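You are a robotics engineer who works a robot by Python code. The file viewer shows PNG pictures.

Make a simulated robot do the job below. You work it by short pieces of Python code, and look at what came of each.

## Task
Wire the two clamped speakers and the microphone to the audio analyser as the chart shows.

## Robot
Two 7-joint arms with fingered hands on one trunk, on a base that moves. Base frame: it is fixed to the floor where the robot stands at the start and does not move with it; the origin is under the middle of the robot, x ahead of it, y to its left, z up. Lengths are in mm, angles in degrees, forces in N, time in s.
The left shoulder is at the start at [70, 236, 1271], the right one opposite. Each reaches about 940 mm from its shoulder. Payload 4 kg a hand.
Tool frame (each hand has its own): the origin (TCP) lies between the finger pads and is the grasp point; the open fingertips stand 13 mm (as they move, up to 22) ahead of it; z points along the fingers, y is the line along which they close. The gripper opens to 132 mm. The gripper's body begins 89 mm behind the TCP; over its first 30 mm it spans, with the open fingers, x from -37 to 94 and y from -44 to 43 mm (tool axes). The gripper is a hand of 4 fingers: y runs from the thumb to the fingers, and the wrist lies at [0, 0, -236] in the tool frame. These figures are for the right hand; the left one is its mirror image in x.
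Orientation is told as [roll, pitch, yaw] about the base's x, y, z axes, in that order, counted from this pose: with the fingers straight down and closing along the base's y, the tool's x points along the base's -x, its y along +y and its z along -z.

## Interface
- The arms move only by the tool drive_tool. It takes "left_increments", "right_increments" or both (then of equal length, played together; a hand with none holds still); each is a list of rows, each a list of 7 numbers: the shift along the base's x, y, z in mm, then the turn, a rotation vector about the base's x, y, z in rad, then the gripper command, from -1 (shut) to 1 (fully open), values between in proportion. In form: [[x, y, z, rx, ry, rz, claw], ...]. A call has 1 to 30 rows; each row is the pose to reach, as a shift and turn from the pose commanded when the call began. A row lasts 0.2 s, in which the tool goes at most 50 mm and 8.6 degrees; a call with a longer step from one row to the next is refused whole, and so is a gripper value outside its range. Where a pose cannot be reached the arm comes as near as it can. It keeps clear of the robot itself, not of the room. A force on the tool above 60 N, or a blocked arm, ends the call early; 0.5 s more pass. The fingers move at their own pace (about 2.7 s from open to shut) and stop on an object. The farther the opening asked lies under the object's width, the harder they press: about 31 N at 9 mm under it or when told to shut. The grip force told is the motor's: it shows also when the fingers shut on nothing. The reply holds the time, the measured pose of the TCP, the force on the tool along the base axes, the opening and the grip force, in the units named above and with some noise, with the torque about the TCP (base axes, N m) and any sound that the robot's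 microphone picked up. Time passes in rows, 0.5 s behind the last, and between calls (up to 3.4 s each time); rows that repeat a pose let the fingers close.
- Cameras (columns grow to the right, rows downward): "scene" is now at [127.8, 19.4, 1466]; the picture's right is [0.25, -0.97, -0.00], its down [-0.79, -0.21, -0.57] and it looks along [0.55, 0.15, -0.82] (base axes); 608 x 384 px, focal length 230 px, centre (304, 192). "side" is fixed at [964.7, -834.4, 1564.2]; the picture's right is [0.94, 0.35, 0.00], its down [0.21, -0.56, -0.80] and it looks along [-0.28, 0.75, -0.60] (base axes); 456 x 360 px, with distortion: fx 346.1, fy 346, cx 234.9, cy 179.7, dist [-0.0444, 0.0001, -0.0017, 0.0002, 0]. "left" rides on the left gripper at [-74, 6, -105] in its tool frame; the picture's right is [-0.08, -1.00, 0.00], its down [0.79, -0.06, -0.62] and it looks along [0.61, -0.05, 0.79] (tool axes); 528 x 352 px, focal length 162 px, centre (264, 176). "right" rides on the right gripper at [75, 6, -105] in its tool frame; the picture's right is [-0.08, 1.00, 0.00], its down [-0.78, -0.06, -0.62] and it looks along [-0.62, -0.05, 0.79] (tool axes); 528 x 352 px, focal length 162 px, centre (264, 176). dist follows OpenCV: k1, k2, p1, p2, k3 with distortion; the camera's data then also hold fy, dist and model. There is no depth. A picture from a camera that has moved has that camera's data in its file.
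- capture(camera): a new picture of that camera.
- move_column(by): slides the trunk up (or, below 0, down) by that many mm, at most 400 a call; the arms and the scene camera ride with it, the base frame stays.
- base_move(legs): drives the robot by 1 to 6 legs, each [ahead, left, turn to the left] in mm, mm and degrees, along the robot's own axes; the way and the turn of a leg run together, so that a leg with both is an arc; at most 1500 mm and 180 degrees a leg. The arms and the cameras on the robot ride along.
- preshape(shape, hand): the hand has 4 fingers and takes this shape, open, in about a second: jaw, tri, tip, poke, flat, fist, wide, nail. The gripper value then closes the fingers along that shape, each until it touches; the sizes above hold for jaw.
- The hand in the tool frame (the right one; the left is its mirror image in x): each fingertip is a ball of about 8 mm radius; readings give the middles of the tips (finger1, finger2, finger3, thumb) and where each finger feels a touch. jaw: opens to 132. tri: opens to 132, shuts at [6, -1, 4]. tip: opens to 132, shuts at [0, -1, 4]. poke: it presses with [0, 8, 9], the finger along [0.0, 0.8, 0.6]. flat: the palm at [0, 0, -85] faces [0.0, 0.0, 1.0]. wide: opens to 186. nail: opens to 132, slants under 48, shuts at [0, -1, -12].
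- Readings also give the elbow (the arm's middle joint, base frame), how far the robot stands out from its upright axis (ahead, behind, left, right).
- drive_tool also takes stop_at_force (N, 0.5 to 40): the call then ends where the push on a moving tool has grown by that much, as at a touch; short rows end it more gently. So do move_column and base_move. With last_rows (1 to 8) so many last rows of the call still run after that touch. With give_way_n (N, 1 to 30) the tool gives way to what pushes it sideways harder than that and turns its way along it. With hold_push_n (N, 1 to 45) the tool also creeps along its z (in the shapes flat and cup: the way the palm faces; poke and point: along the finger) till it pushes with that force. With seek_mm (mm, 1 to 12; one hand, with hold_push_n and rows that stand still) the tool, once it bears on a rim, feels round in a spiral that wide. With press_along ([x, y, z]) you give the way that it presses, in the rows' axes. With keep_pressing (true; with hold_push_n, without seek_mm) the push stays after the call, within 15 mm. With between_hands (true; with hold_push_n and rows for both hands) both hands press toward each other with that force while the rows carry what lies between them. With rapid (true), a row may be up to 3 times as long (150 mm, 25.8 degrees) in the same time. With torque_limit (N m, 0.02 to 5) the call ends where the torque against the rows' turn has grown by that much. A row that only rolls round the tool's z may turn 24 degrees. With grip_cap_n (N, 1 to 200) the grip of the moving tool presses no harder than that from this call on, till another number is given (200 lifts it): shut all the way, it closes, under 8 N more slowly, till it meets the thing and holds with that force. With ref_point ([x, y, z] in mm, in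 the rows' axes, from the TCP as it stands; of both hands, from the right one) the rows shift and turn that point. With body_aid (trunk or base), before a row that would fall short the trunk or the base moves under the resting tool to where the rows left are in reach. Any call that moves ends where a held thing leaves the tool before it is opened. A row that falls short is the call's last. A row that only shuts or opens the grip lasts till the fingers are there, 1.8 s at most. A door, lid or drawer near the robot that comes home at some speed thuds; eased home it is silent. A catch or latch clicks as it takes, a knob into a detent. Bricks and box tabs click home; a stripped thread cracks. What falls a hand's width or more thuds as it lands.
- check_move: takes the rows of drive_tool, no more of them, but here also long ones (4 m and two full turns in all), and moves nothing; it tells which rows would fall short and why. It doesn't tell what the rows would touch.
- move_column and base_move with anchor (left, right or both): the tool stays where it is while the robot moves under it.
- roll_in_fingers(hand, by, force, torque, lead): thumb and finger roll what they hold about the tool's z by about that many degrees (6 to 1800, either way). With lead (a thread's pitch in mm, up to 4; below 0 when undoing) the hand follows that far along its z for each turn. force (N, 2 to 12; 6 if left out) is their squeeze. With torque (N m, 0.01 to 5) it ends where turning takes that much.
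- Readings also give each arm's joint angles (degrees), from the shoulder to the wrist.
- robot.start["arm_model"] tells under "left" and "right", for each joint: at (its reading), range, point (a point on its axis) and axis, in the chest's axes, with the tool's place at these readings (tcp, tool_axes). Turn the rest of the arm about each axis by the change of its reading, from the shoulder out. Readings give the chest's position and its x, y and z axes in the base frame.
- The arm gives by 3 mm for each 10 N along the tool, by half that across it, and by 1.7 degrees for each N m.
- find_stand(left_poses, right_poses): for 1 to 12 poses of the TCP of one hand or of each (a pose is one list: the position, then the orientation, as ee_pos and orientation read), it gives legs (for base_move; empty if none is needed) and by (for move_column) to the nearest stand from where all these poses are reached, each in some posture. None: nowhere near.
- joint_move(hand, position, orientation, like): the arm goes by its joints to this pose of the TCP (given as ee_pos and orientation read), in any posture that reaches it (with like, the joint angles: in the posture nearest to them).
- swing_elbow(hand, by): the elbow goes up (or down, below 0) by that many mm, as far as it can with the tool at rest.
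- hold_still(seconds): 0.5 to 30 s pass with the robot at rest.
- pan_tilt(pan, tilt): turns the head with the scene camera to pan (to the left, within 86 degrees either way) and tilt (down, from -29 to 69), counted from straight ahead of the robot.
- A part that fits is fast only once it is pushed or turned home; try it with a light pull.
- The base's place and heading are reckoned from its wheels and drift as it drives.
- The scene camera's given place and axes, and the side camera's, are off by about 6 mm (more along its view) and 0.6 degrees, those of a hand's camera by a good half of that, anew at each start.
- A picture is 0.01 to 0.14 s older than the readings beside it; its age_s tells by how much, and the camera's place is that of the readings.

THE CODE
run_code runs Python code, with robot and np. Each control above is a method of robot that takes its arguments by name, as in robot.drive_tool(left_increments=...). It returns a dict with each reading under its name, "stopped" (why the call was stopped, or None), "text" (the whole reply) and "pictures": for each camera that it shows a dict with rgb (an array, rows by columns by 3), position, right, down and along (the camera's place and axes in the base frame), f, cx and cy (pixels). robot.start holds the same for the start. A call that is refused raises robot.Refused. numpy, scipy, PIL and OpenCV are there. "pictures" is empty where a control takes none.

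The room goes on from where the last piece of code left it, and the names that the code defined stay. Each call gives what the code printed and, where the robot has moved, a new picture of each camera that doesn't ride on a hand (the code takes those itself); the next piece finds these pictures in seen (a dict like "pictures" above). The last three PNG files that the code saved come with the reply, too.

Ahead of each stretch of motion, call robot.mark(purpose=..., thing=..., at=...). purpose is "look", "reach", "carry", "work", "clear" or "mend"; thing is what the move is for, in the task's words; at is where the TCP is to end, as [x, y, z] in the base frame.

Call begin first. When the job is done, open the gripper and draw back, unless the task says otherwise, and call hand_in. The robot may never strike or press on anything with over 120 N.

Request:
begin()

```text
The code runs in /workdir/runs/start0.
time_s: 0.0
left_ee_pos: [466.0, 375.3, 1163.1]
left_orientation: [0.1, 0.1, -0.1]
left_force: [0.0, 0.8, 0.1]
left_moment: [-0.01, 0.01, -0.02]
left_finger_gap: 131.7
left_finger_force: 0.0
left_shape: jaw
left_fingertips: [[-22.3, 74.7, 5.3], [-0.1, 73.5, 4.9], [23.5, 74.1, 4.6], [0.3, -75.8, 3.8]]
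left_joint angles: [-16.6, 138.6, 20.9, 110.2, -67.4, 41.2, -134.6]
left_elbow: [175.0, 458.0, 1514.2]
right_ee_pos: [528.3, -521.9, 1176.7]
right_orientation: [0.0, 0.1, -0.1]
right_force: [0.4, -0.1, -0.3]
right_moment: [-0.02, 0.02, 0.03]
right_finger_gap: 131.8
right_finger_force: 0.1
right_shape: jaw
right_fingertips: [[22.7, 73.9, 5.1], [-0.1, 73.5, 4.4], [-23.4, 73.9, 5.1], [0.4, -74.8, 4.3]]
right_joint angles: [135.8, 5.0, 119.6, 77.8, 67.4, 51.3, 99.0]
right_elbow: [320.8, -292.0, 1506.7]
trunk travel left (down, up): [-750.0, 190.0]
robot x, y, heading: [-1.0, 2.4, 0.1]
stands out: [578.0, 288.0, 541.0, 609.0]
chest position: [4.6, -0.3, 1270.0]
chest axes: [[1.0, 0.0, -0.0032], [0.0, 1.0, -0.0001], [0.0032, 0.0001, 1.0]]
head pan, tilt: [14.8, 54.9]
at 0 s; pictures: scene, side
```

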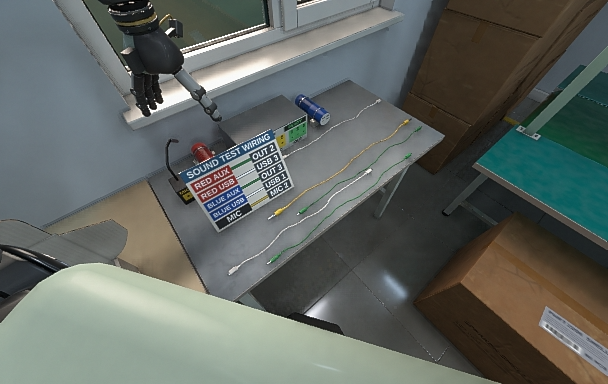

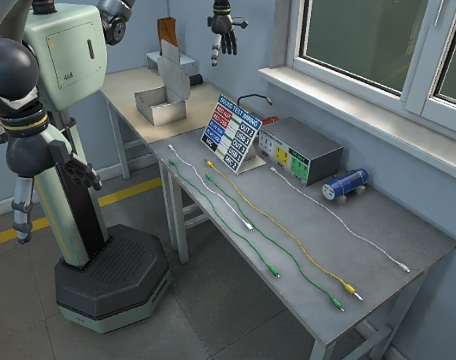

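```python
import numpy as np, cv2, os
from PIL import Image
print(robot.start.keys())
print(robot.start['arm_model'])
P={}
for c in ['scene','side','left','right']:
    r=robot.capture(camera=c)
    print(r['text'])
    P[c]=r['pictures'][c]
    print({k:v for k,v in P[c].items() if k!='rgb'})
def save(p,name,box=None,s=3):
    im=Image.fromarray(p['rgb'] if isinstance(p,dict) else p)
    if box: im=im.crop(box)
    im=im.resize((int(im.width*s),int(im.height*s)),Image.LANCZOS)
    im.save(name)
save(P['scene'],'a.png',(150,70,450,310),5)
save(P['side'],'b.png',(150,80,456,340),5)
save(P['left'],'c.png',None,3)
print(os.getcwd(),os.listdir('.'))
```

```text
dict_keys(['stopped', 'text', 'time_s', 'left_ee_pos', 'left_orientation', 'left_force', 'left_moment', 'left_finger_gap', 'left_finger_force', 'left_shape', 'left_fingertips', 'left_joint angles', 'left_elbow', 'right_ee_pos', 'right_orientation', 'right_force', 'right_moment', 'right_finger_gap', 'right_finger_force', 'right_shape', 'right_fingertips', 'right_joint angles', 'right_elbow', 'trunk travel left (down, up)', 'robot x, y, heading', 'stands out', 'chest position', 'chest axes', 'head pan, tilt', 'pictures', 'arm_model'])
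{'left': {'at': [-16.63, 138.6, 20.94, 110.21, -67.45, 41.24, -134.58], 'range': [[-66.0, 170.0], [-23.0, 147.0], [-147.0, 147.0], [2.0, 144.0], [-84.0, 84.0], [-115.0, 115.0], [-172.0, 172.0]], 'point': [[65.9, 162.2, 0.5], [65.9, 235.4, 0.5], [88.0, 304.3, 75.5], [169.9, 456.7, 249.2], [419.1, 338.8, 190.5], [456.3, 375.1, 131.7], [456.6, 375.1, 76.7]], 'axis': [[0.0, -1.0, -0.0001], [0.9591, 0.0, -0.283], [-0.2123, -0.6613, -0.7195], [0.1679, 0.7006, -0.6935], [-0.5318, -0.528, -0.6621], [-0.7021, 0.712, -0.0038], [-0.0055, -0.0001, 1.0]], 'slides': [False, False, False, False, False, False, False], 'tcp': [457.6, 375.1, -104.7], 'tool_axes': [[-1.0, -0.0003, -0.0055], [-0.0003, 1.0, 0.0001], [0.0055, 0.0001, -1.0]]}, 'right': {'at': [135.76, 4.97, 119.62, 77.81, 67.42, 51.32, 99.04], 'range': [[-66.0, 170.0], [-23.0, 147.0], [-147.0, 147.0], [2.0, 144.0], [-84.0, 84.0], [-115.0, 115.0], [-172.0, 172.0]], 'point': [[65.9, -162.4, 0.5], [65.9, -235.6, 0.5], [138.1, -244.6, 75.1], [316.0, -292.9, 236.7], [459.2, -532.1, 194.7], [519.9, -522.5, 146.0], [520.2, -522.5, 91.0]], 'axis': [[0.0, -1.0, -0.0001], [0.7187, 0.0001, -0.6953], [0.6927, -0.0867, 0.716], [0.6546, 0.4925, -0.5736], [0.6131, 0.0981, 0.7839], [-0.157, 0.9876, -0.0007], [0.0052, 0.0001, -1.0]], 'slides': [False, False, False, False, False, False, False], 'tcp': [521.2, -522.5, -90.4], 'tool_axes': [[-1.0, 0.0001, -0.0052], [0.0001, 1.0, 0.0001], [0.0052, 0.0001, -1.0]]}}
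taken
{'position': array([ 127.8,   19.4, 1466. ]), 'right': array([ 2.549e-01, -9.670e-01, -7.000e-04]), 'down': array([-0.7929, -0.2085, -0.5726]), 'along': array([ 0.5535,  0.1465, -0.8199]), 'f': 229.7, 'cx': 304.0, 'cy': 192.0, 'age_s': 0.044}
taken
{'position': array([ 964.7, -834.4, 1564.2]), 'right': array([0.9368, 0.3499, 0.    ]), 'down': array([ 0.211 , -0.5649, -0.7977]), 'along': array([-0.2792,  0.7473, -0.603 ]), 'f': 346.1, 'cx': 234.9, 'cy': 179.7, 'fy': 346.0, 'dist': array([-0.0444,  0.0001, -0.0017,  0.0002,  0.    ]), 'model': 'radial', 'age_s': 0.054}
taken
{'position': array([ 539.2,  380.4, 1267.1]), 'right': array([ 7.710e-02, -9.971e-01,  6.000e-04]), 'down': array([-0.7844, -0.0603,  0.6173]), 'along': array([-0.6154, -0.048 , -0.7867]), 'f': 162.3, 'cx': 264.0, 'cy': 176.0, 'age_s': 0.053}
taken
{'position': array([ 453.8, -515.6, 1281.7]), 'right': array([ 7.680e-02,  9.971e-01, -2.000e-04]), 'down': array([ 0.7855, -0.0605,  0.6159]), 'along': array([ 0.6141, -0.0475, -0.7878]), 'f': 162.3, 'cx': 264.0, 'cy': 176.0, 'age_s': 0.048}
/workdir/runs/start0 ['now.json', '.link', '.new', 'a.png', '.mark', 'c.png', '.shown', 'printed.txt', 'pics', 'b.png']
at 0 s; pictures: a.png, b.png, c.png
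```

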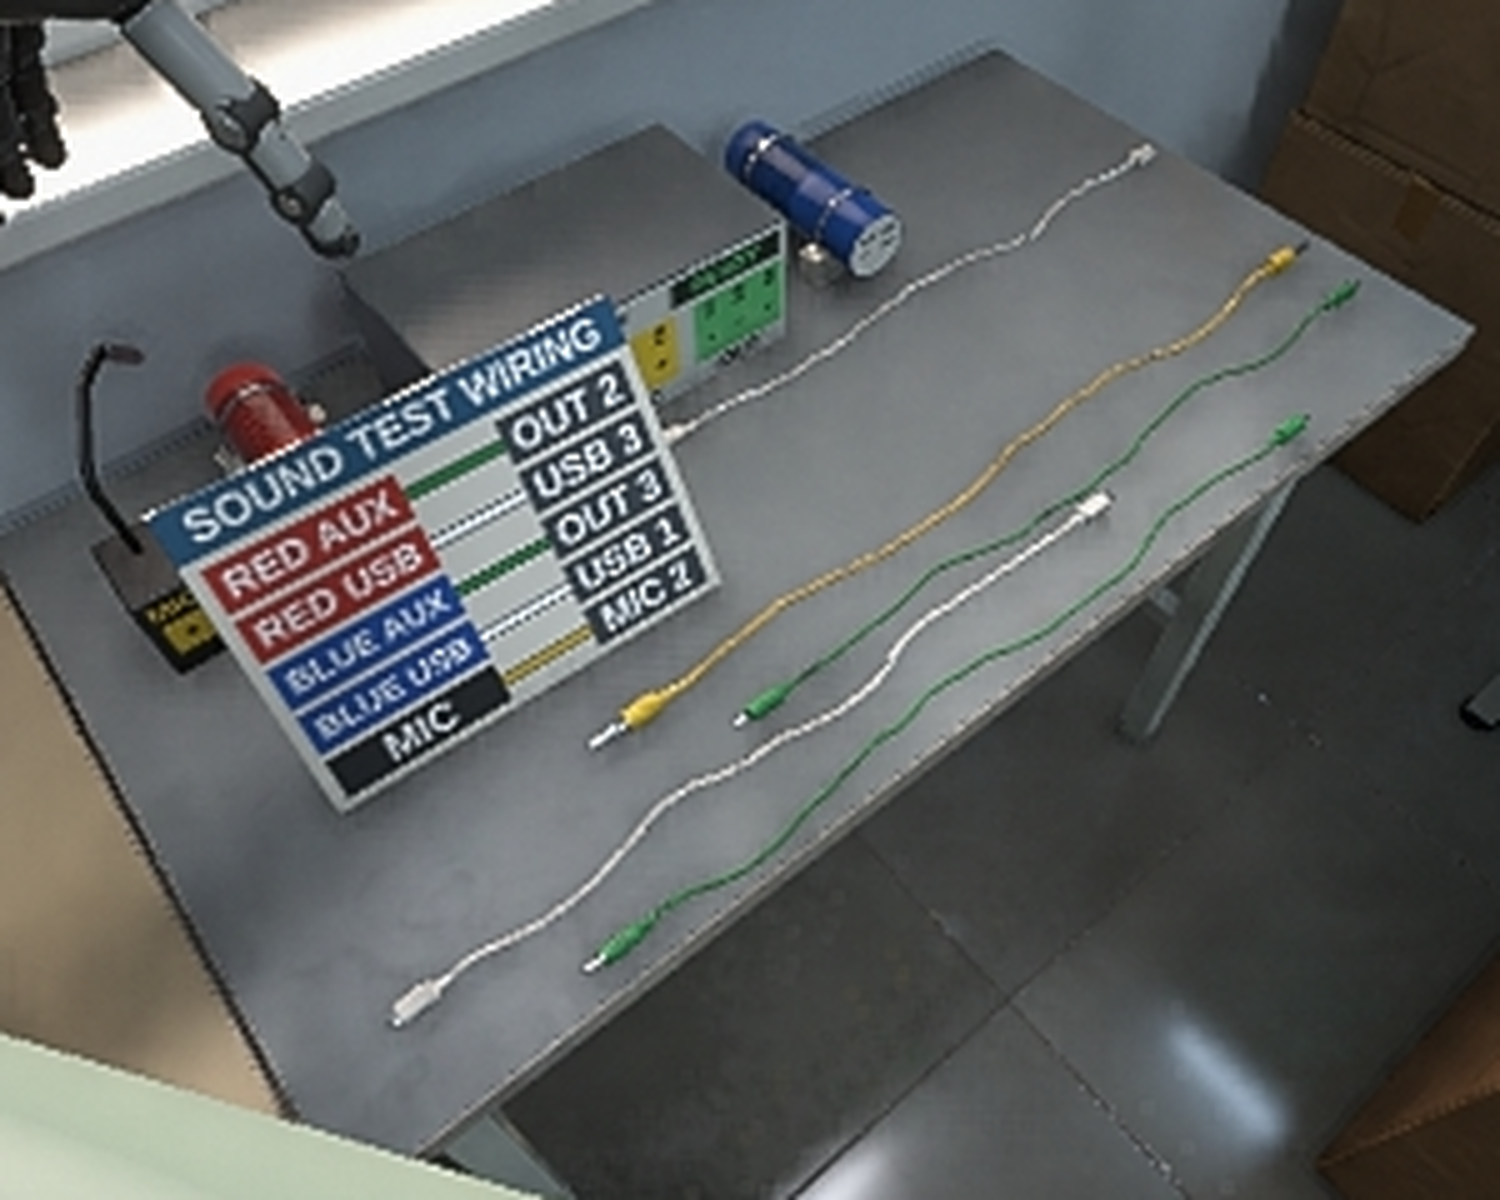

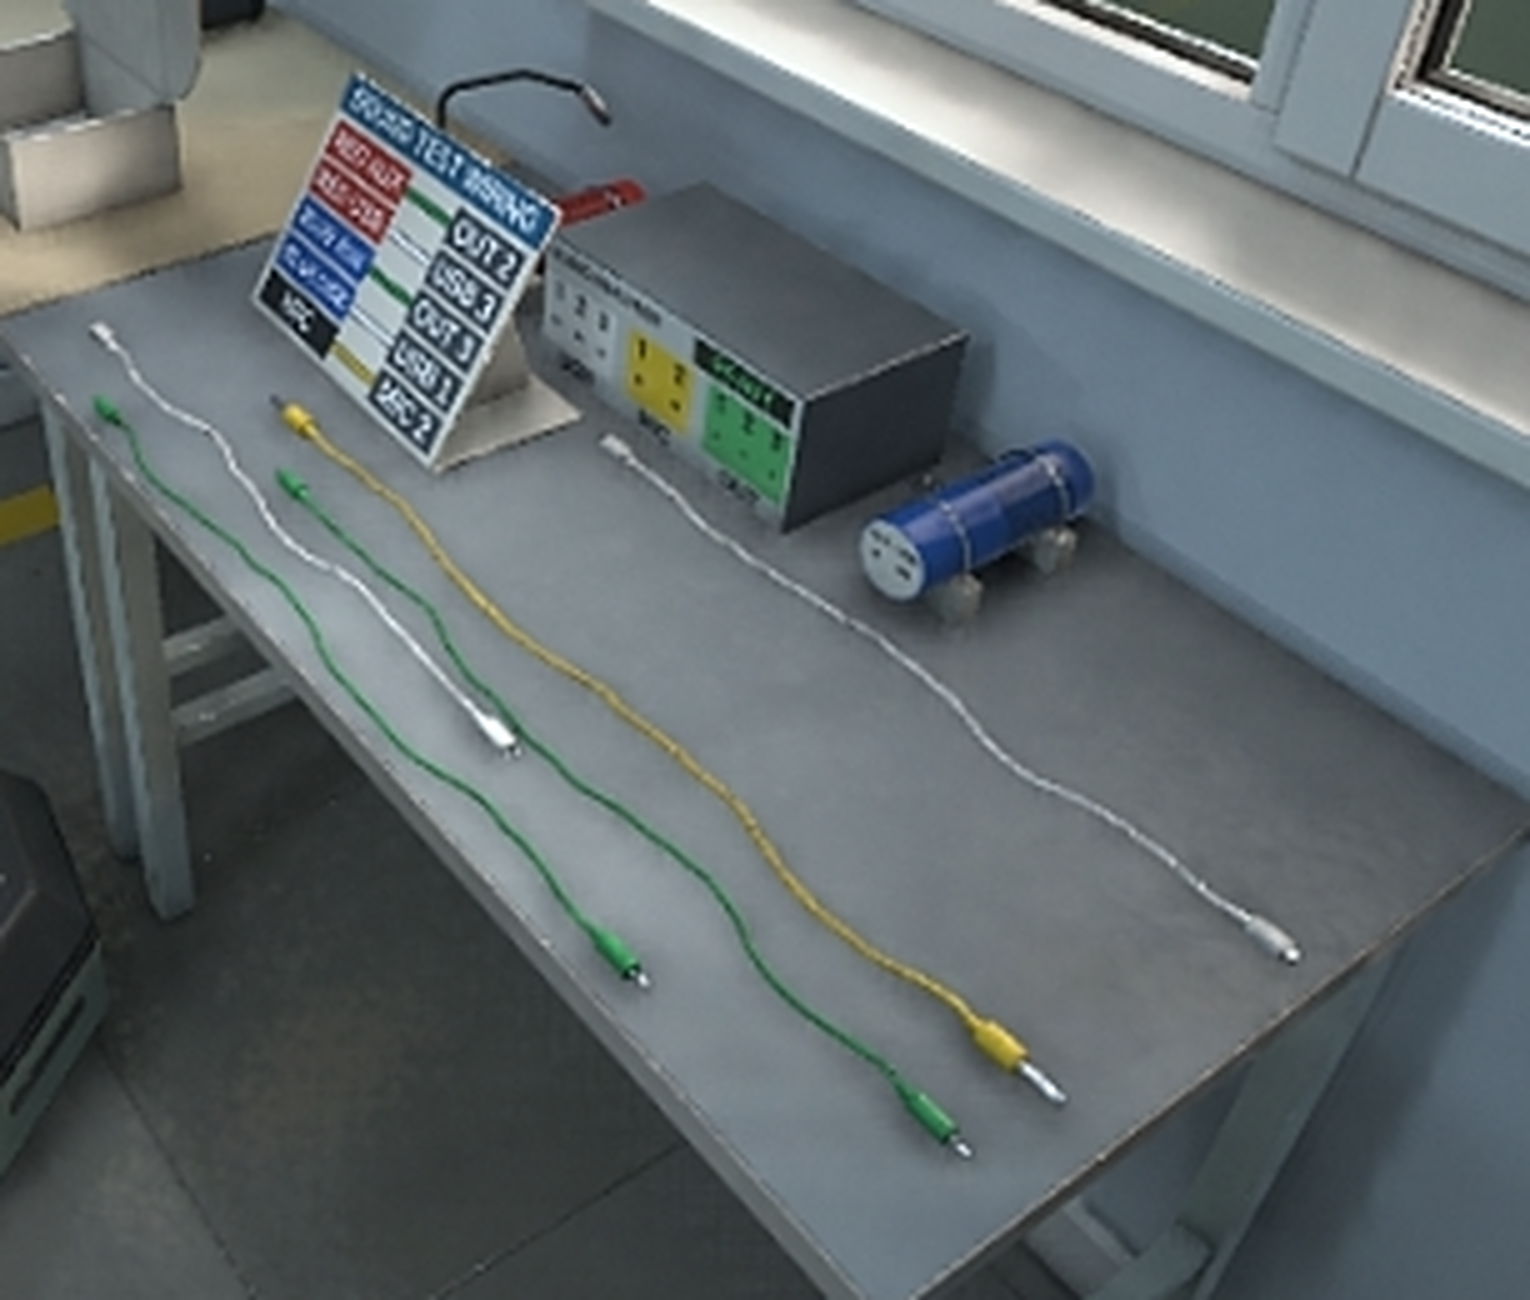

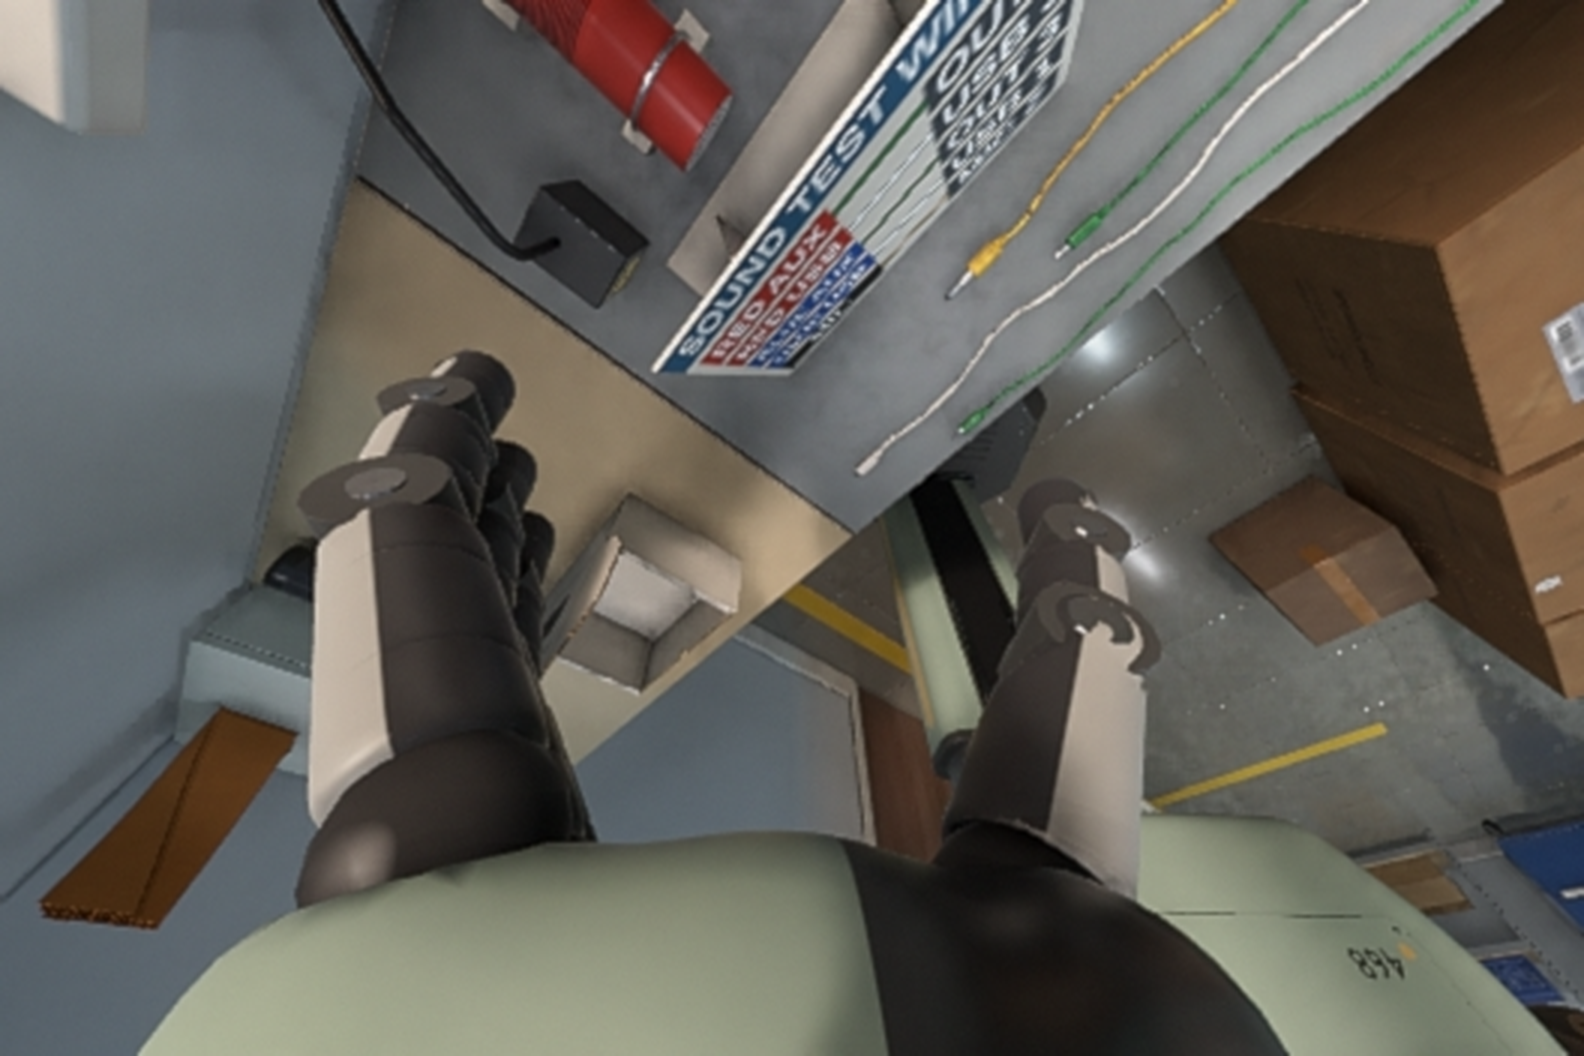

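```python
save(P['right'],'c.png',None,3)
def ray(p,u,v):
    x=(u-p['cx'])/p['f']; y=(v-p['cy'])/p.get('fy',p['f'])
    if 'dist' in p:
        K=np.array([[p['f'],0,p['cx']],[0,p['fy'],p['cy']],[0,0,1]])
        x,y=cv2.undistortPoints(np.array([[[u,v]]],float),K,np.array(p['dist']))[0,0]
    d=np.array(p['along'])+x*np.array(p['right'])+y*np.array(p['down'])
    return np.array(p['position'],float),d/np.linalg.norm(d)
def proj(p,X):
    X=np.asarray(X,float)-p['position']
    z=X@p['along']; x=X@p['right']/z; y=X@p['down']/z
    if 'dist' in p:
        k1,k2,p1,p2,k3=p['dist']; r2=x*x+y*y; k=1+k1*r2+k2*r2*r2
        x,y=x*k+2*p1*x*y+p2*(r2+2*x*x), y*k+p1*(r2+2*y*y)+2*p2*x*y
    return np.stack([p['cx']+p['f']*x,p['cy']+p.get('fy',p['f'])*y],-1)
def tri(obs):
    A=np.zeros((3,3));b=np.zeros(3);R=[]
    for p,u,v in obs:
        o,d=ray(p,u,v);M=np.eye(3)-np.outer(d,d);A+=M;b+=M@o;R.append((o,M))
    X=np.linalg.solve(A,b)
    return X,[round(float(np.linalg.norm(M@(X-o))),1) for o,M in R]
def onz(p,u,v,z):
    o,d=ray(p,u,v);return o+d*(z-o[2])/d[2]
np.set_printoptions(precision=1,suppress=True,linewidth=200)
S=lambda u,v:(P['scene'],150+u/5-.5,70+v/5-.5)
D=lambda u,v:(P['side'],150+u/5-.5,80+v/5-.5)
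L=lambda u,v:(P['left'],u/3-.5,v/3-.5)
pts={
'W1a':[S(417,1000),D(103,335),L(868,463)],
'W1b':[S(1092,508),D(495,730)],
'G1a':[S(627,940),D(107,410),L(973,420)],
'G1b':[S(1288,430),D(617,952)],
'G2a':[S(765,703),D(292,485),L(1085,232)],
'G2b':[S(1340,297),D(930,1117)],
'Ya':[S(645,708),D(298,420),L(985,260)],
'Yb':[S(1280,262),D(1000,1045)],
'W2a':[S(675,433),D(615,447)],
'W2b':[S(1140,155),D(1268,935)],
'chartBL':[S(345,812),D(253,298),L(792,374)],
'chartBR':[S(722,583),D(433,468)],
'chartTL':[S(142,515),D(355,72),L(653,371)],
'chartTR':[S(607,295),D(562,207)],
'anTFR':[S(785,220),D(805,395)],
'anTBR':[S(660,123),D(968,335)],
'anTBL':[S(340,272),D(705,183)],
'anBFR':[S(785,335),D(783,530)],
'blueface':[S(876,245),D(890,560)],
'mictip':[S(138,357),D(605,118)],
'tabFL':[S(305,1140),D(0,325),L(852,533)],
}
for k,o in pts.items():
    print(k,*tri(o))
```

```text
W1a [261.2 270.1 779.8] [7.3, 8.4, 2.6]
W1b [733.8 -76.2 789.5] [7.4, 7.4]
G1a [324.4 164.3 782.3] [8.2, 8.5, 5.1]
G1b [ 854.  -219.8  791.5] [7.5, 7.5]
G2a [503.9 124.2 784. ] [8.7, 7.7, 3.9]
G2b [1032.4 -263.7  789.8] [8.3, 8.3]
Ya [476.4 202.2 787.3] [9.5, 9.3, 5.1]
Yb [1061.  -210.2  794.6] [8.6, 8.6]
W2a [721.9 252.2 792.4] [9.9, 9.9]
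W2b [1198.7  -76.7  789.4] [10.2, 10.2]
chartBL [359.4 364.9 784.8] [6.1, 7.9, 3.0]
chartBR [596.4 178.5 786.8] [6.5, 6.5]
chartTL [425.5 454.4 974.9] [8.0, 9.9, 2.7]
chartTR [662.1 266.9 979.1] [5.9, 5.9]
anTFR [863.1 200.7 903.7] [7.0, 7.0]
anTBR [961.6 333.6 901.1] [10.4, 10.4]
anTBL [721.3 508.4 898.7] [9.1, 9.1]
anBFR [863.6 199.2 786.4] [8.1, 8.1]
blueface [945.  138.8 828.8] [9.9, 9.9]
mictip [604.4 607.6 896.1] [8.0, 8.0]
tabFL [165.4 277.8 781.4] [26.2, 24.7, 4.9]
at 0 s; pictures: c.png
```

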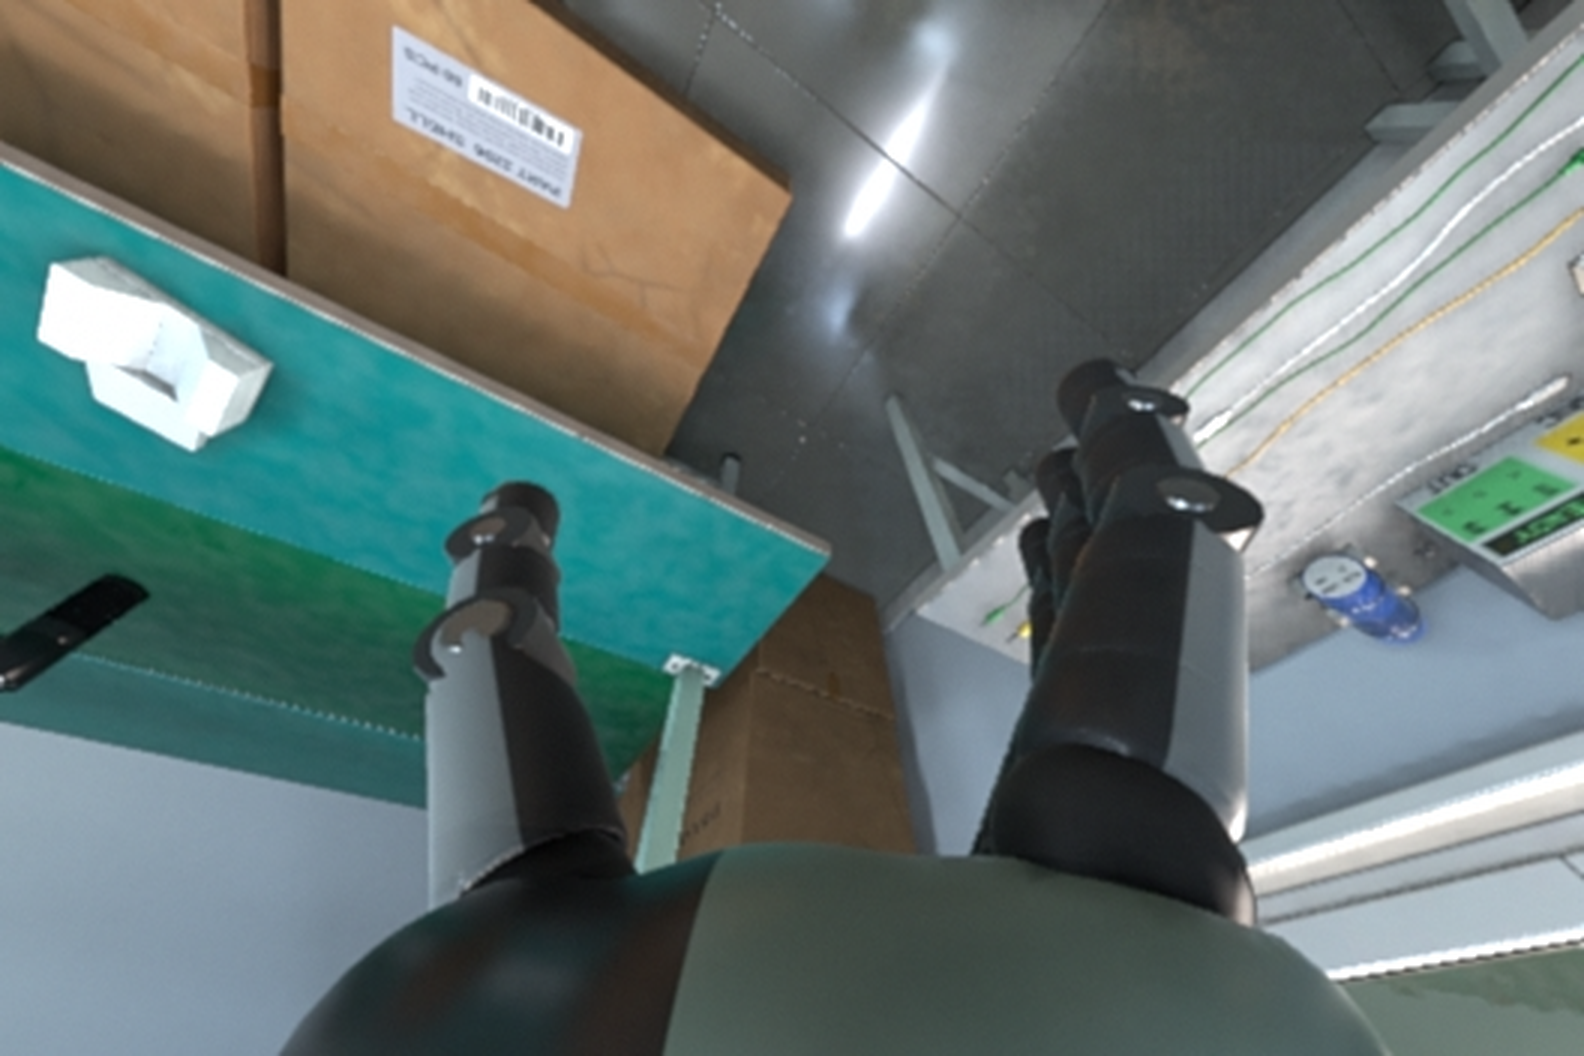

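```python
def cap(c,n=8):
    ims=[]
    for i in range(n):
        p=robot.capture(camera=c)['pictures'][c]; ims.append(p['rgb'].astype(float))
    p=dict(p); p['rgb']=np.clip(np.mean(ims,0),0,255).astype(np.uint8); p['rgbf']=np.mean(ims,0)
    for k in ['position','right','down','along']: p[k]=np.array(p[k],float)
    return p
P0={c:cap(c,12) for c in ['scene','side','left','right']}
import pickle; pickle.dump(P0,open('P0.pkl','wb'))
save(P0['scene'],'a.png',(160,85,350,240),8)
save(P0['side'],'b.png',(190,85,380,215),8)
save(P0['left'],'c.png',(100,0,370,180),6)
```

```text
at 0 s; pictures: a.png, b.png, c.png
```

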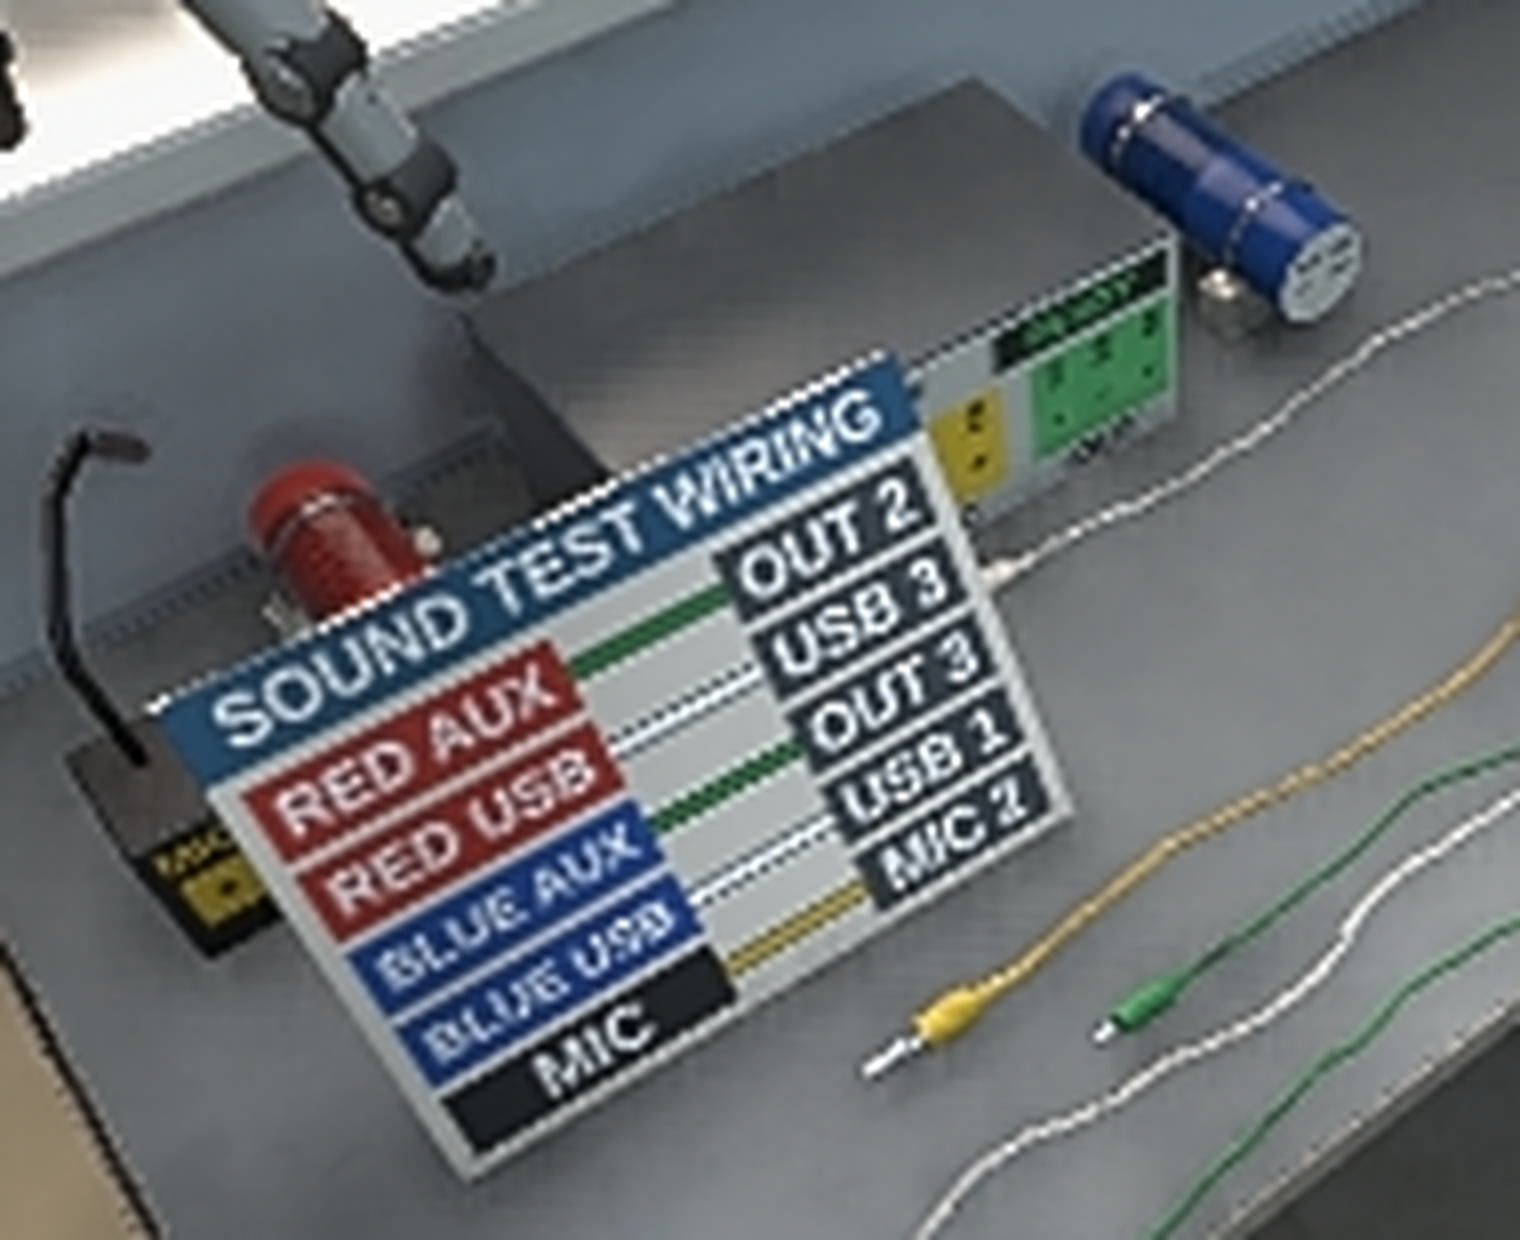

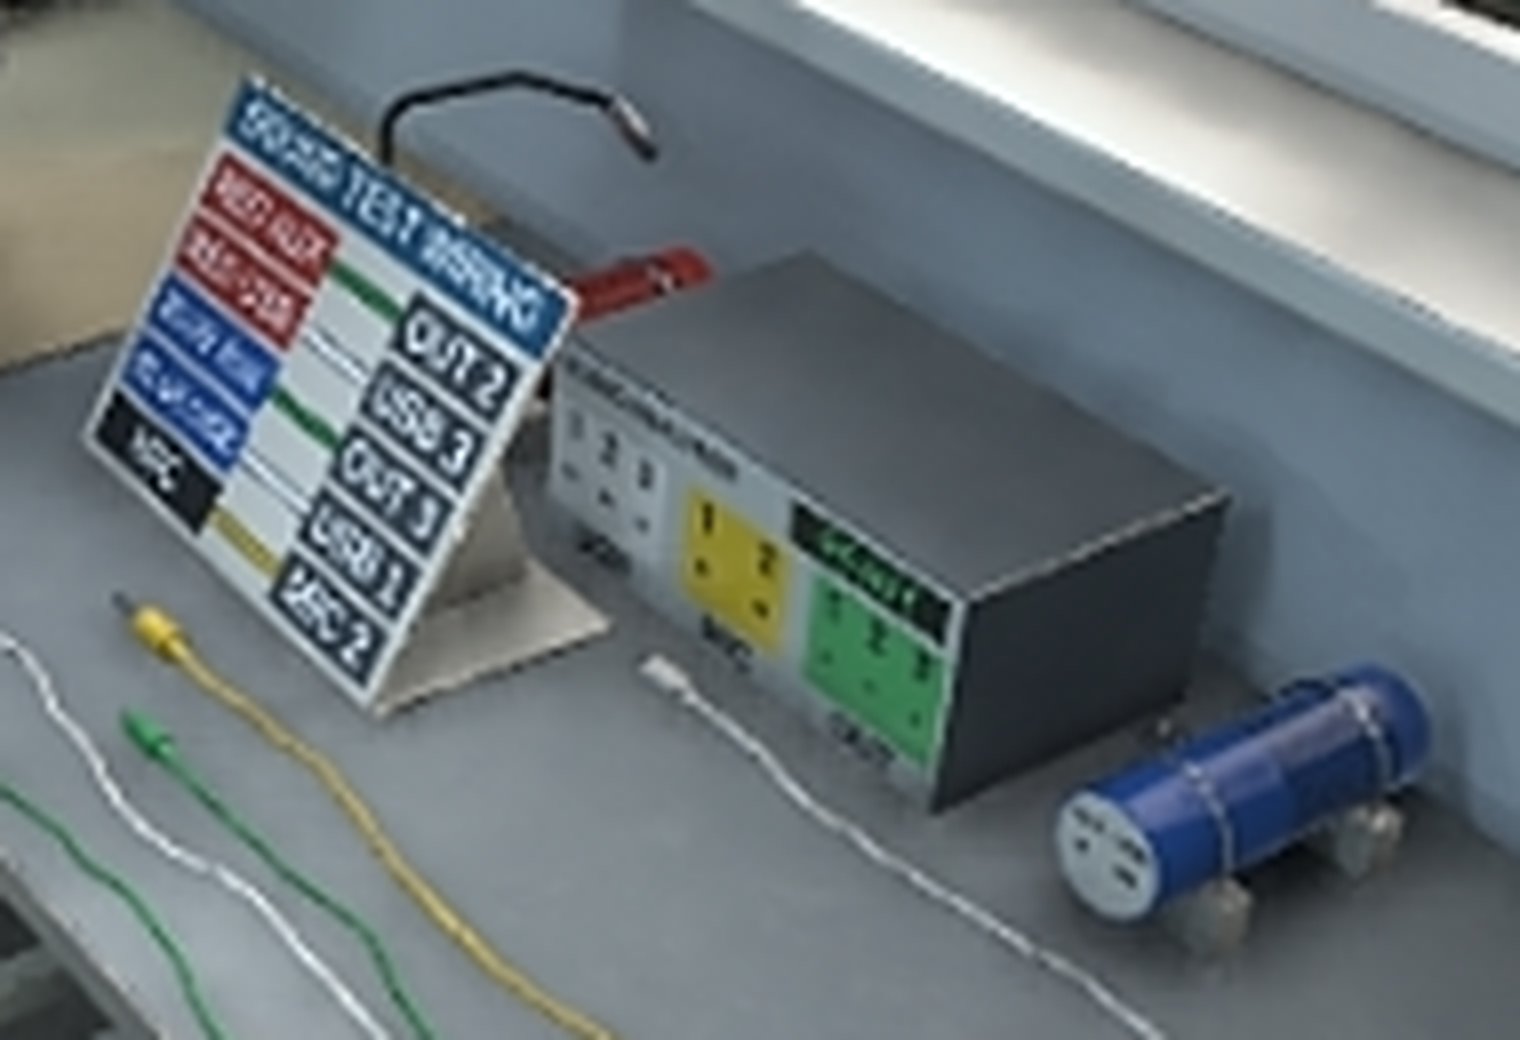

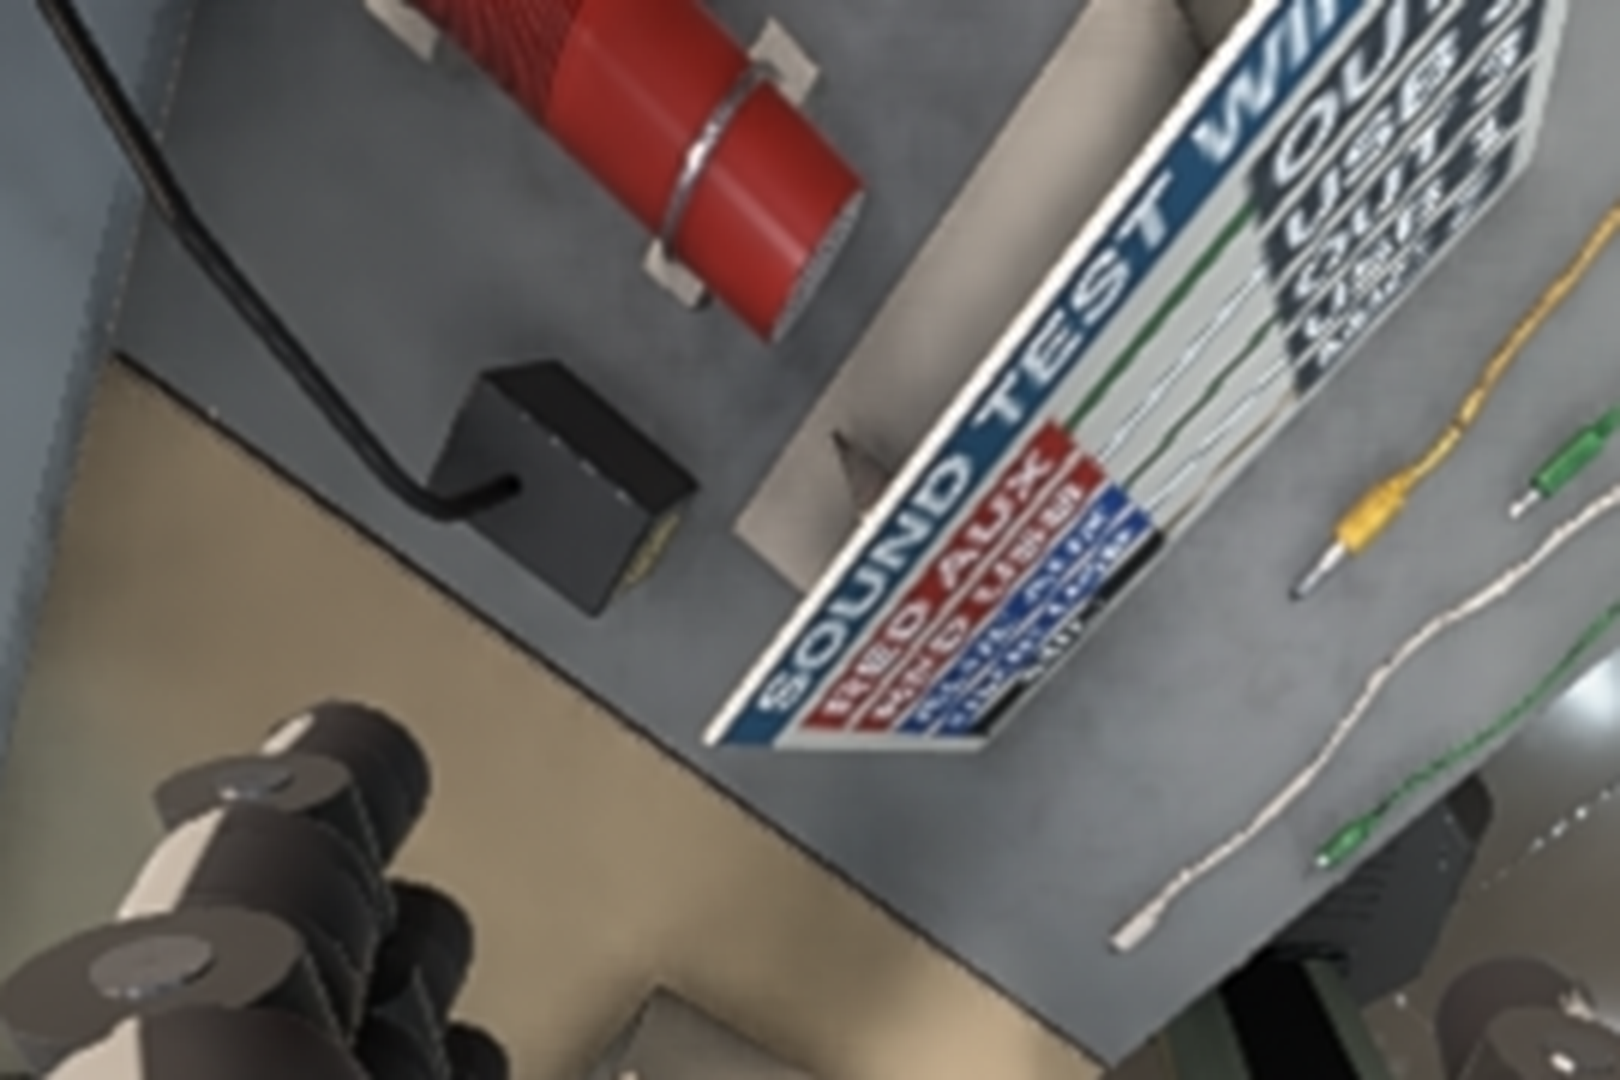

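```python
from scipy.optimize import least_squares
from scipy.spatial.transform import Rotation as Rot
S=lambda u,v:('scene',150+u/5-.5,70+v/5-.5)
D=lambda u,v:('side',150+u/5-.5,80+v/5-.5)
L=lambda u,v:('left',u/3-.5,v/3-.5)
R_=lambda u,v:('right',u/3-.5,v/3-.5)
S8=lambda u,v:('scene',160+u/8-.5,85+v/8-.5)
D8=lambda u,v:('side',190+u/8-.5,85+v/8-.5)
L6=lambda u,v:('left',100+u/6-.5,v/6-.5)
obs={
'W1a':[S(417,1000),D(103,335),L(868,463)],
'W1b':[S(1092,508),D(495,730),R_(1213,427)],
'G1a':[S(627,940),D(107,410),L(973,420)],
'G1b':[S(1288,430),D(617,952)],
'G2a':[S(765,703),D(292,485),L(1085,232),R_(1578,162)],
'G2b':[S(1340,297),D(930,1117),R_(993,617)],
'Ya':[S(645,708),D(298,420),L(985,260)],
'Yb':[S(1280,262),D(1000,1045),R_(1025,630)],
'W2a':[S(672,435),D(615,447),R_(1550,390)],
'W2b':[S(1140,155),D(1268,935)],
'chartBL':[S8(468,1182),D8(84,437),L6(985,752)],
'chartBR':[S8(1078,820),D8(372,716),L6(1533,165)],
'chartTL':[S8(147,708),D8(250,75),L6(703,742)],
'chartTR':[S8(892,350),D8(580,290)],
'redTR':[S8(552,638),D8(340,235),L6(1055,418)],
'micBR':[S8(740,997),D8(200,537),L6(1168,537)],
'out2TL':[S8(710,555),D8(413,290),L6(1243,172)],
'anTFR':[S8(1177,232),D8(965,598),R_(1500,566)],
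'anTBR':[S8(975,76),D8(1230,495),R_(1550,617)],
'anTBL':[S8(458,315),D8(810,252)],
'anBFR':[S8(1178,412),D8(932,812),R_(1397,505)],
'blueface':[S8(1322,272),D8(1108,855),R_(1335,577)],
'mictip':[S8(148,452),D8(655,158)],
'micTFL':[S8(130,855),L6(596,615)],
'micstalk':[S8(138,762),L6(515,485)],
'tabFR':[S(1475,328),R_(913,610)],
'mic2':[S8(980,463),D8(762,608)],
'out1':[S8(1060,418),D8(826,657)],
'out3':[S8(1149,372),D8(915,718)],
}
cams=['scene','side','left','right']
sig={'scene':(6,.6),'side':(6,.6),'left':(3.5,.35),'right':(3.5,.35)}
def adj(p,q):
    Rm=Rot.from_rotvec(np.radians(q[3:6])).as_matrix()
    p=dict(p);p['position']=p['position']+q[:3]
    for k in['right','down','along']:p[k]=Rm@p[k]
    return p
names=list(obs)
X0=np.array([tri([(P0[c],u,v) for c,u,v in obs[k]])[0] for k in names])
flat=['W1a','W1b','G1a','G1b','G2a','G2b','W2a','W2b']
def res(x,off=0):
    Q={c:adj(P0[c],x[6*i:6*i+6]) for i,c in enumerate(cams)}
    X=x[25:].reshape(-1,3);r=[]
    for i,c in enumerate(cams): r+=list(x[6*i:6*i+3]/sig[c][0])+list(x[6*i+3:6*i+6]/sig[c][1])
    for k,Xk in zip(names,X):
        for c,u,v in obs[k]: r+=list((proj(Q[c],Xk)-[u+off,v+off])/.5)
        if k in flat: r.append((Xk[2]-x[24]-5)/1.5)
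        if k in['chartBL','chartBR','anBFR','tabFR']: r.append((Xk[2]-x[24]-1)/2)
    return np.array(r)
for off in [0,.5]:
    s=least_squares(res,np.r_[np.zeros(24),780,X0.ravel()],args=(off,),loss='soft_l1')
    print(off,s.cost,s.x[24]);print(np.round(s.x[:24].reshape(4,6),2).tolist())
s=least_squares(res,np.r_[np.zeros(24),780,X0.ravel()],args=(0,),loss='soft_l1')
Q={c:adj(P0[c],s.x[6*i:6*i+6]) for i,c in enumerate(cams)}
XX=dict(zip(names,s.x[25:].reshape(-1,3)))
for k in names: print(k,XX[k],[np.round(proj(Q[c],XX[k])-[u,v],1).tolist() for c,u,v in obs[k]])
d=XX['anTBL']-XX['anTBR'];print(np.degrees(np.arctan2(d[1],d[0])))
d=XX['chartBL']-XX['chartBR'];print(np.degrees(np.arctan2(d[1],d[0])))
```

```text
0 39.05644326824409 774.8730772199767
[[-0.86, 2.12, -4.97, -0.31, 0.54, 0.03], [1.43, 0.72, -3.55, 0.27, -0.28, -0.0], [0.68, -0.21, 0.67, -0.12, 0.02, 0.49], [-0.87, -0.73, 1.92, -0.22, 0.21, -0.29]]
0.5 38.307961265116845 776.2697964824474
[[-0.04, 2.58, -4.77, -0.25, 0.45, 0.1], [1.16, 1.82, -2.92, 0.31, -0.2, 0.07], [0.93, -0.09, 0.58, -0.09, -0.05, 0.49], [-1.37, -1.41, 1.79, -0.23, 0.3, -0.3]]
W1a [260.3 269.2 778.7] [[0.4, -0.2], [-0.1, -0.5], [-0.2, 0.3]]
W1b [733.4 -71.8 780.5] [[-0.3, -0.1], [0.0, -0.1], [-0.4, -0.2]]
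G1a [324.1 163.6 779.5] [[-0.3, -0.0], [0.2, 0.1], [0.4, 0.2]]
G1b [ 854.1 -216.1  780.8] [[-0.2, 0.1], [0.0, 0.2]]
G2a [506.3 122.7 777.1] [[0.8, -0.1], [0.4, 0.8], [0.2, -1.1], [0.7, -3.1]]
G2b [1033.6 -261.   779.8] [[0.2, -0.0], [0.0, 0.1], [0.3, -0.1]]
Ya [476.2 202.7 782.3] [[-0.3, 0.3], [0.4, -0.0], [0.3, 0.0]]
Yb [1062.4 -207.4  784.3] [[0.2, -0.0], [0.0, 0.2], [0.7, -0.1]]
W2a [718.5 264.2 780.9] [[-1.1, 0.5], [-0.2, -0.9], [-0.7, 0.2]]
W2b [1200.7  -73.2  779.3] [[0.2, -0.0], [0.0, -0.2]]
chartBL [356.1 365.8 778. ] [[0.2, -0.0], [-0.4, 0.5], [-0.5, -0.1]]
chartBR [595.2 179.7 776.2] [[0.3, -0.7], [-0.6, 0.2], [-0.3, -0.0]]
chartTL [423.7 457.6 968.6] [[-0.2, 0.2], [0.1, -0.4], [0.2, -0.2]]
chartTR [662.4 271.2 971.7] [[-0.1, -0.4], [-0.3, 0.4]]
redTR [513.7 357.6 935.4] [[0.2, 0.1], [0.2, -0.1], [-0.1, 0.1]]
micBR [461.6 291.1 782.6] [[0.1, 0.0], [0.3, 0.0], [-0.0, 0.2]]
out2TL [569.6 316.8 934.8] [[0.3, 0.0], [0.7, -0.1], [-0.0, 0.1]]
anTFR [863.2 204.8 893.8] [[-0.1, -0.1], [-0.1, -0.1], [-0.1, 0.0]]
anTBR [963.4 340.7 889.3] [[-0.0, 0.6], [-0.0, 0.3], [0.2, 0.9]]
anTBL [722.1 518.7 888.5] [[0.0, 0.0], [0.0, -0.0]]
anBFR [864.3 204.7 777.4] [[-0.5, 0.1], [-0.0, -0.5], [-1.2, -0.1]]
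blueface [946.3 145.1 819.3] [[-0.3, 0.0], [-0.2, -0.3], [-0.5, 0.2]]
mictip [608.6 616.3 881.6] [[-0.0, -0.1], [-0.1, 0.1]]
micTFL [426.1 526.  851.5] [[-0.1, -0.0], [0.1, -0.0]]
micstalk [469.2 549.3 850.6] [[0.1, -0.0], [-0.0, 0.0]]
tabFR [1025.2 -377.4  774.6] [[0.4, 0.6], [1.1, 1.5]]
mic2 [761.4 278.5 817.4] [[-0.0, -0.1], [-0.1, 0.1]]
out1 [800.3 248.1 818.7] [[0.1, 0.1], [0.1, -0.1]]
out3 [848.8 215.  817.1] [[-0.1, -0.2], [-0.1, 0.2]]
143.58032524907117
142.11068500761672
at 0 s; pictures: none, as the robot has not moved
```

```python
TH=np.radians(53.4)
EA=np.array([np.cos(TH),np.sin(TH),0]);EB=np.array([-np.sin(TH),np.cos(TH),0]);EZ=np.array([0,0,1.])
RT=np.stack([EA,EB,EZ],1)
toT=lambda X:np.asarray(X)@RT
toB=lambda T:np.asarray(T,float)@RT.T
for k in names: print(k,toT(XX[k]))
def ortho(p,z,a0,a1,b0,b1,s=1,grid=100):
    a=np.arange(a1,a0,-1/s);b=np.arange(b1,b0,-1/s)
    A,B=np.meshgrid(a,b,indexing='ij')
    X=toB(np.stack([A,B,np.full_like(A,z)],-1))
    uv=proj(p,X).astype(np.float32)
    im=cv2.remap(p['rgb'],uv[...,0],uv[...,1],cv2.INTER_CUBIC)
    im[(X-p['position'])@p['along']<0]=0
    im=np.ascontiguousarray(im)
    if grid:
        for g in range(int(np.ceil(a0/grid)*grid),int(a1),grid):
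            y=int((a1-g)*s);cv2.line(im,(0,y),(im.shape[1],y),(255,255,0),1);cv2.putText(im,str(g),(2,y-2),0,.5,(255,0,255),1)
        for g in range(int(np.ceil(b0/grid)*grid),int(b1),grid):
            x=int((b1-g)*s);cv2.line(im,(x,0),(x,im.shape[0]),(255,255,0),1);cv2.putText(im,str(g),(x+2,14),0,.5,(255,0,255),1)
    return im
Image.fromarray(ortho(Q['scene'],777,200,1000,-1200,200,1.1)).save('a.png')
Image.fromarray(ortho(Q['side'],777,200,1000,-1200,200,1.1)).save('b.png')
Image.fromarray(ortho(Q['left'],777,200,1000,-500,200,1.6)).save('c.png')
for nm,(u,v) in dict(standBL=(735,528),redR=(865,188),redL=(770,345),micBR=(697,487)).items():
    print(nm,toT(onz(Q['left'],*L6(u,v)[1:],820 if 'red' in nm else 777)))
print('standBR',toT(onz(Q['side'],*D8(612,628)[1:],777)))
print('micBFL',toT(onz(Q['scene'],*S8(210,958)[1:],775)))
```

```text
W1a [371.3 -48.5 778.7]
W1b [ 379.6 -631.5  780.5]
G1a [ 324.5 -162.7  779.5]
G1b [ 335.8 -814.6  780.8]
G2a [ 400.4 -333.3  777.1]
G2b [ 406.8 -985.4  779.8]
Ya [ 446.6 -261.4  782.3]
Yb [ 466.9 -976.6  784.3]
W2a [ 640.5 -419.4  780.9]
W2b [  657.1 -1007.5   779.3]
chartBL [505.9 -67.8 778. ]
chartBR [ 499.1 -370.7  776.2]
chartTL [620.  -67.3 968.6]
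chartTR [ 612.7 -370.1  971.7]
redTR [ 593.4 -199.2  935.4]
micBR [ 509.  -197.   782.6]
out2TL [ 593.9 -268.4  934.8]
anTFR [ 679.  -570.9  893.8]
anTBR [ 847.9 -570.3  889.3]
anTBL [ 847.  -270.5  888.5]
anBFR [ 679.7 -571.8  777.4]
blueface [ 680.7 -673.1  819.3]
mictip [ 857.7 -121.1  881.6]
micTFL [676.4 -28.5 851.5]
micstalk [720.8 -49.2 850.6]
tabFR [  308.3 -1048.1   774.6]
mic2 [ 677.5 -445.2  817.4]
out1 [ 676.3 -494.6  818.7]
out3 [ 678.7 -553.2  817.1]
standBL [656.1 -70.9 777. ]
redR [ 676.6 -201.2  820. ]
redL [ 676.7 -143.   820. ]
micBR [677.3 -73.5 777. ]
standBR [ 644.3 -373.3  777. ]
micBFL [674.4 -27.7 775. ]
at 0 s; pictures: a.png, b.png, c.png
```

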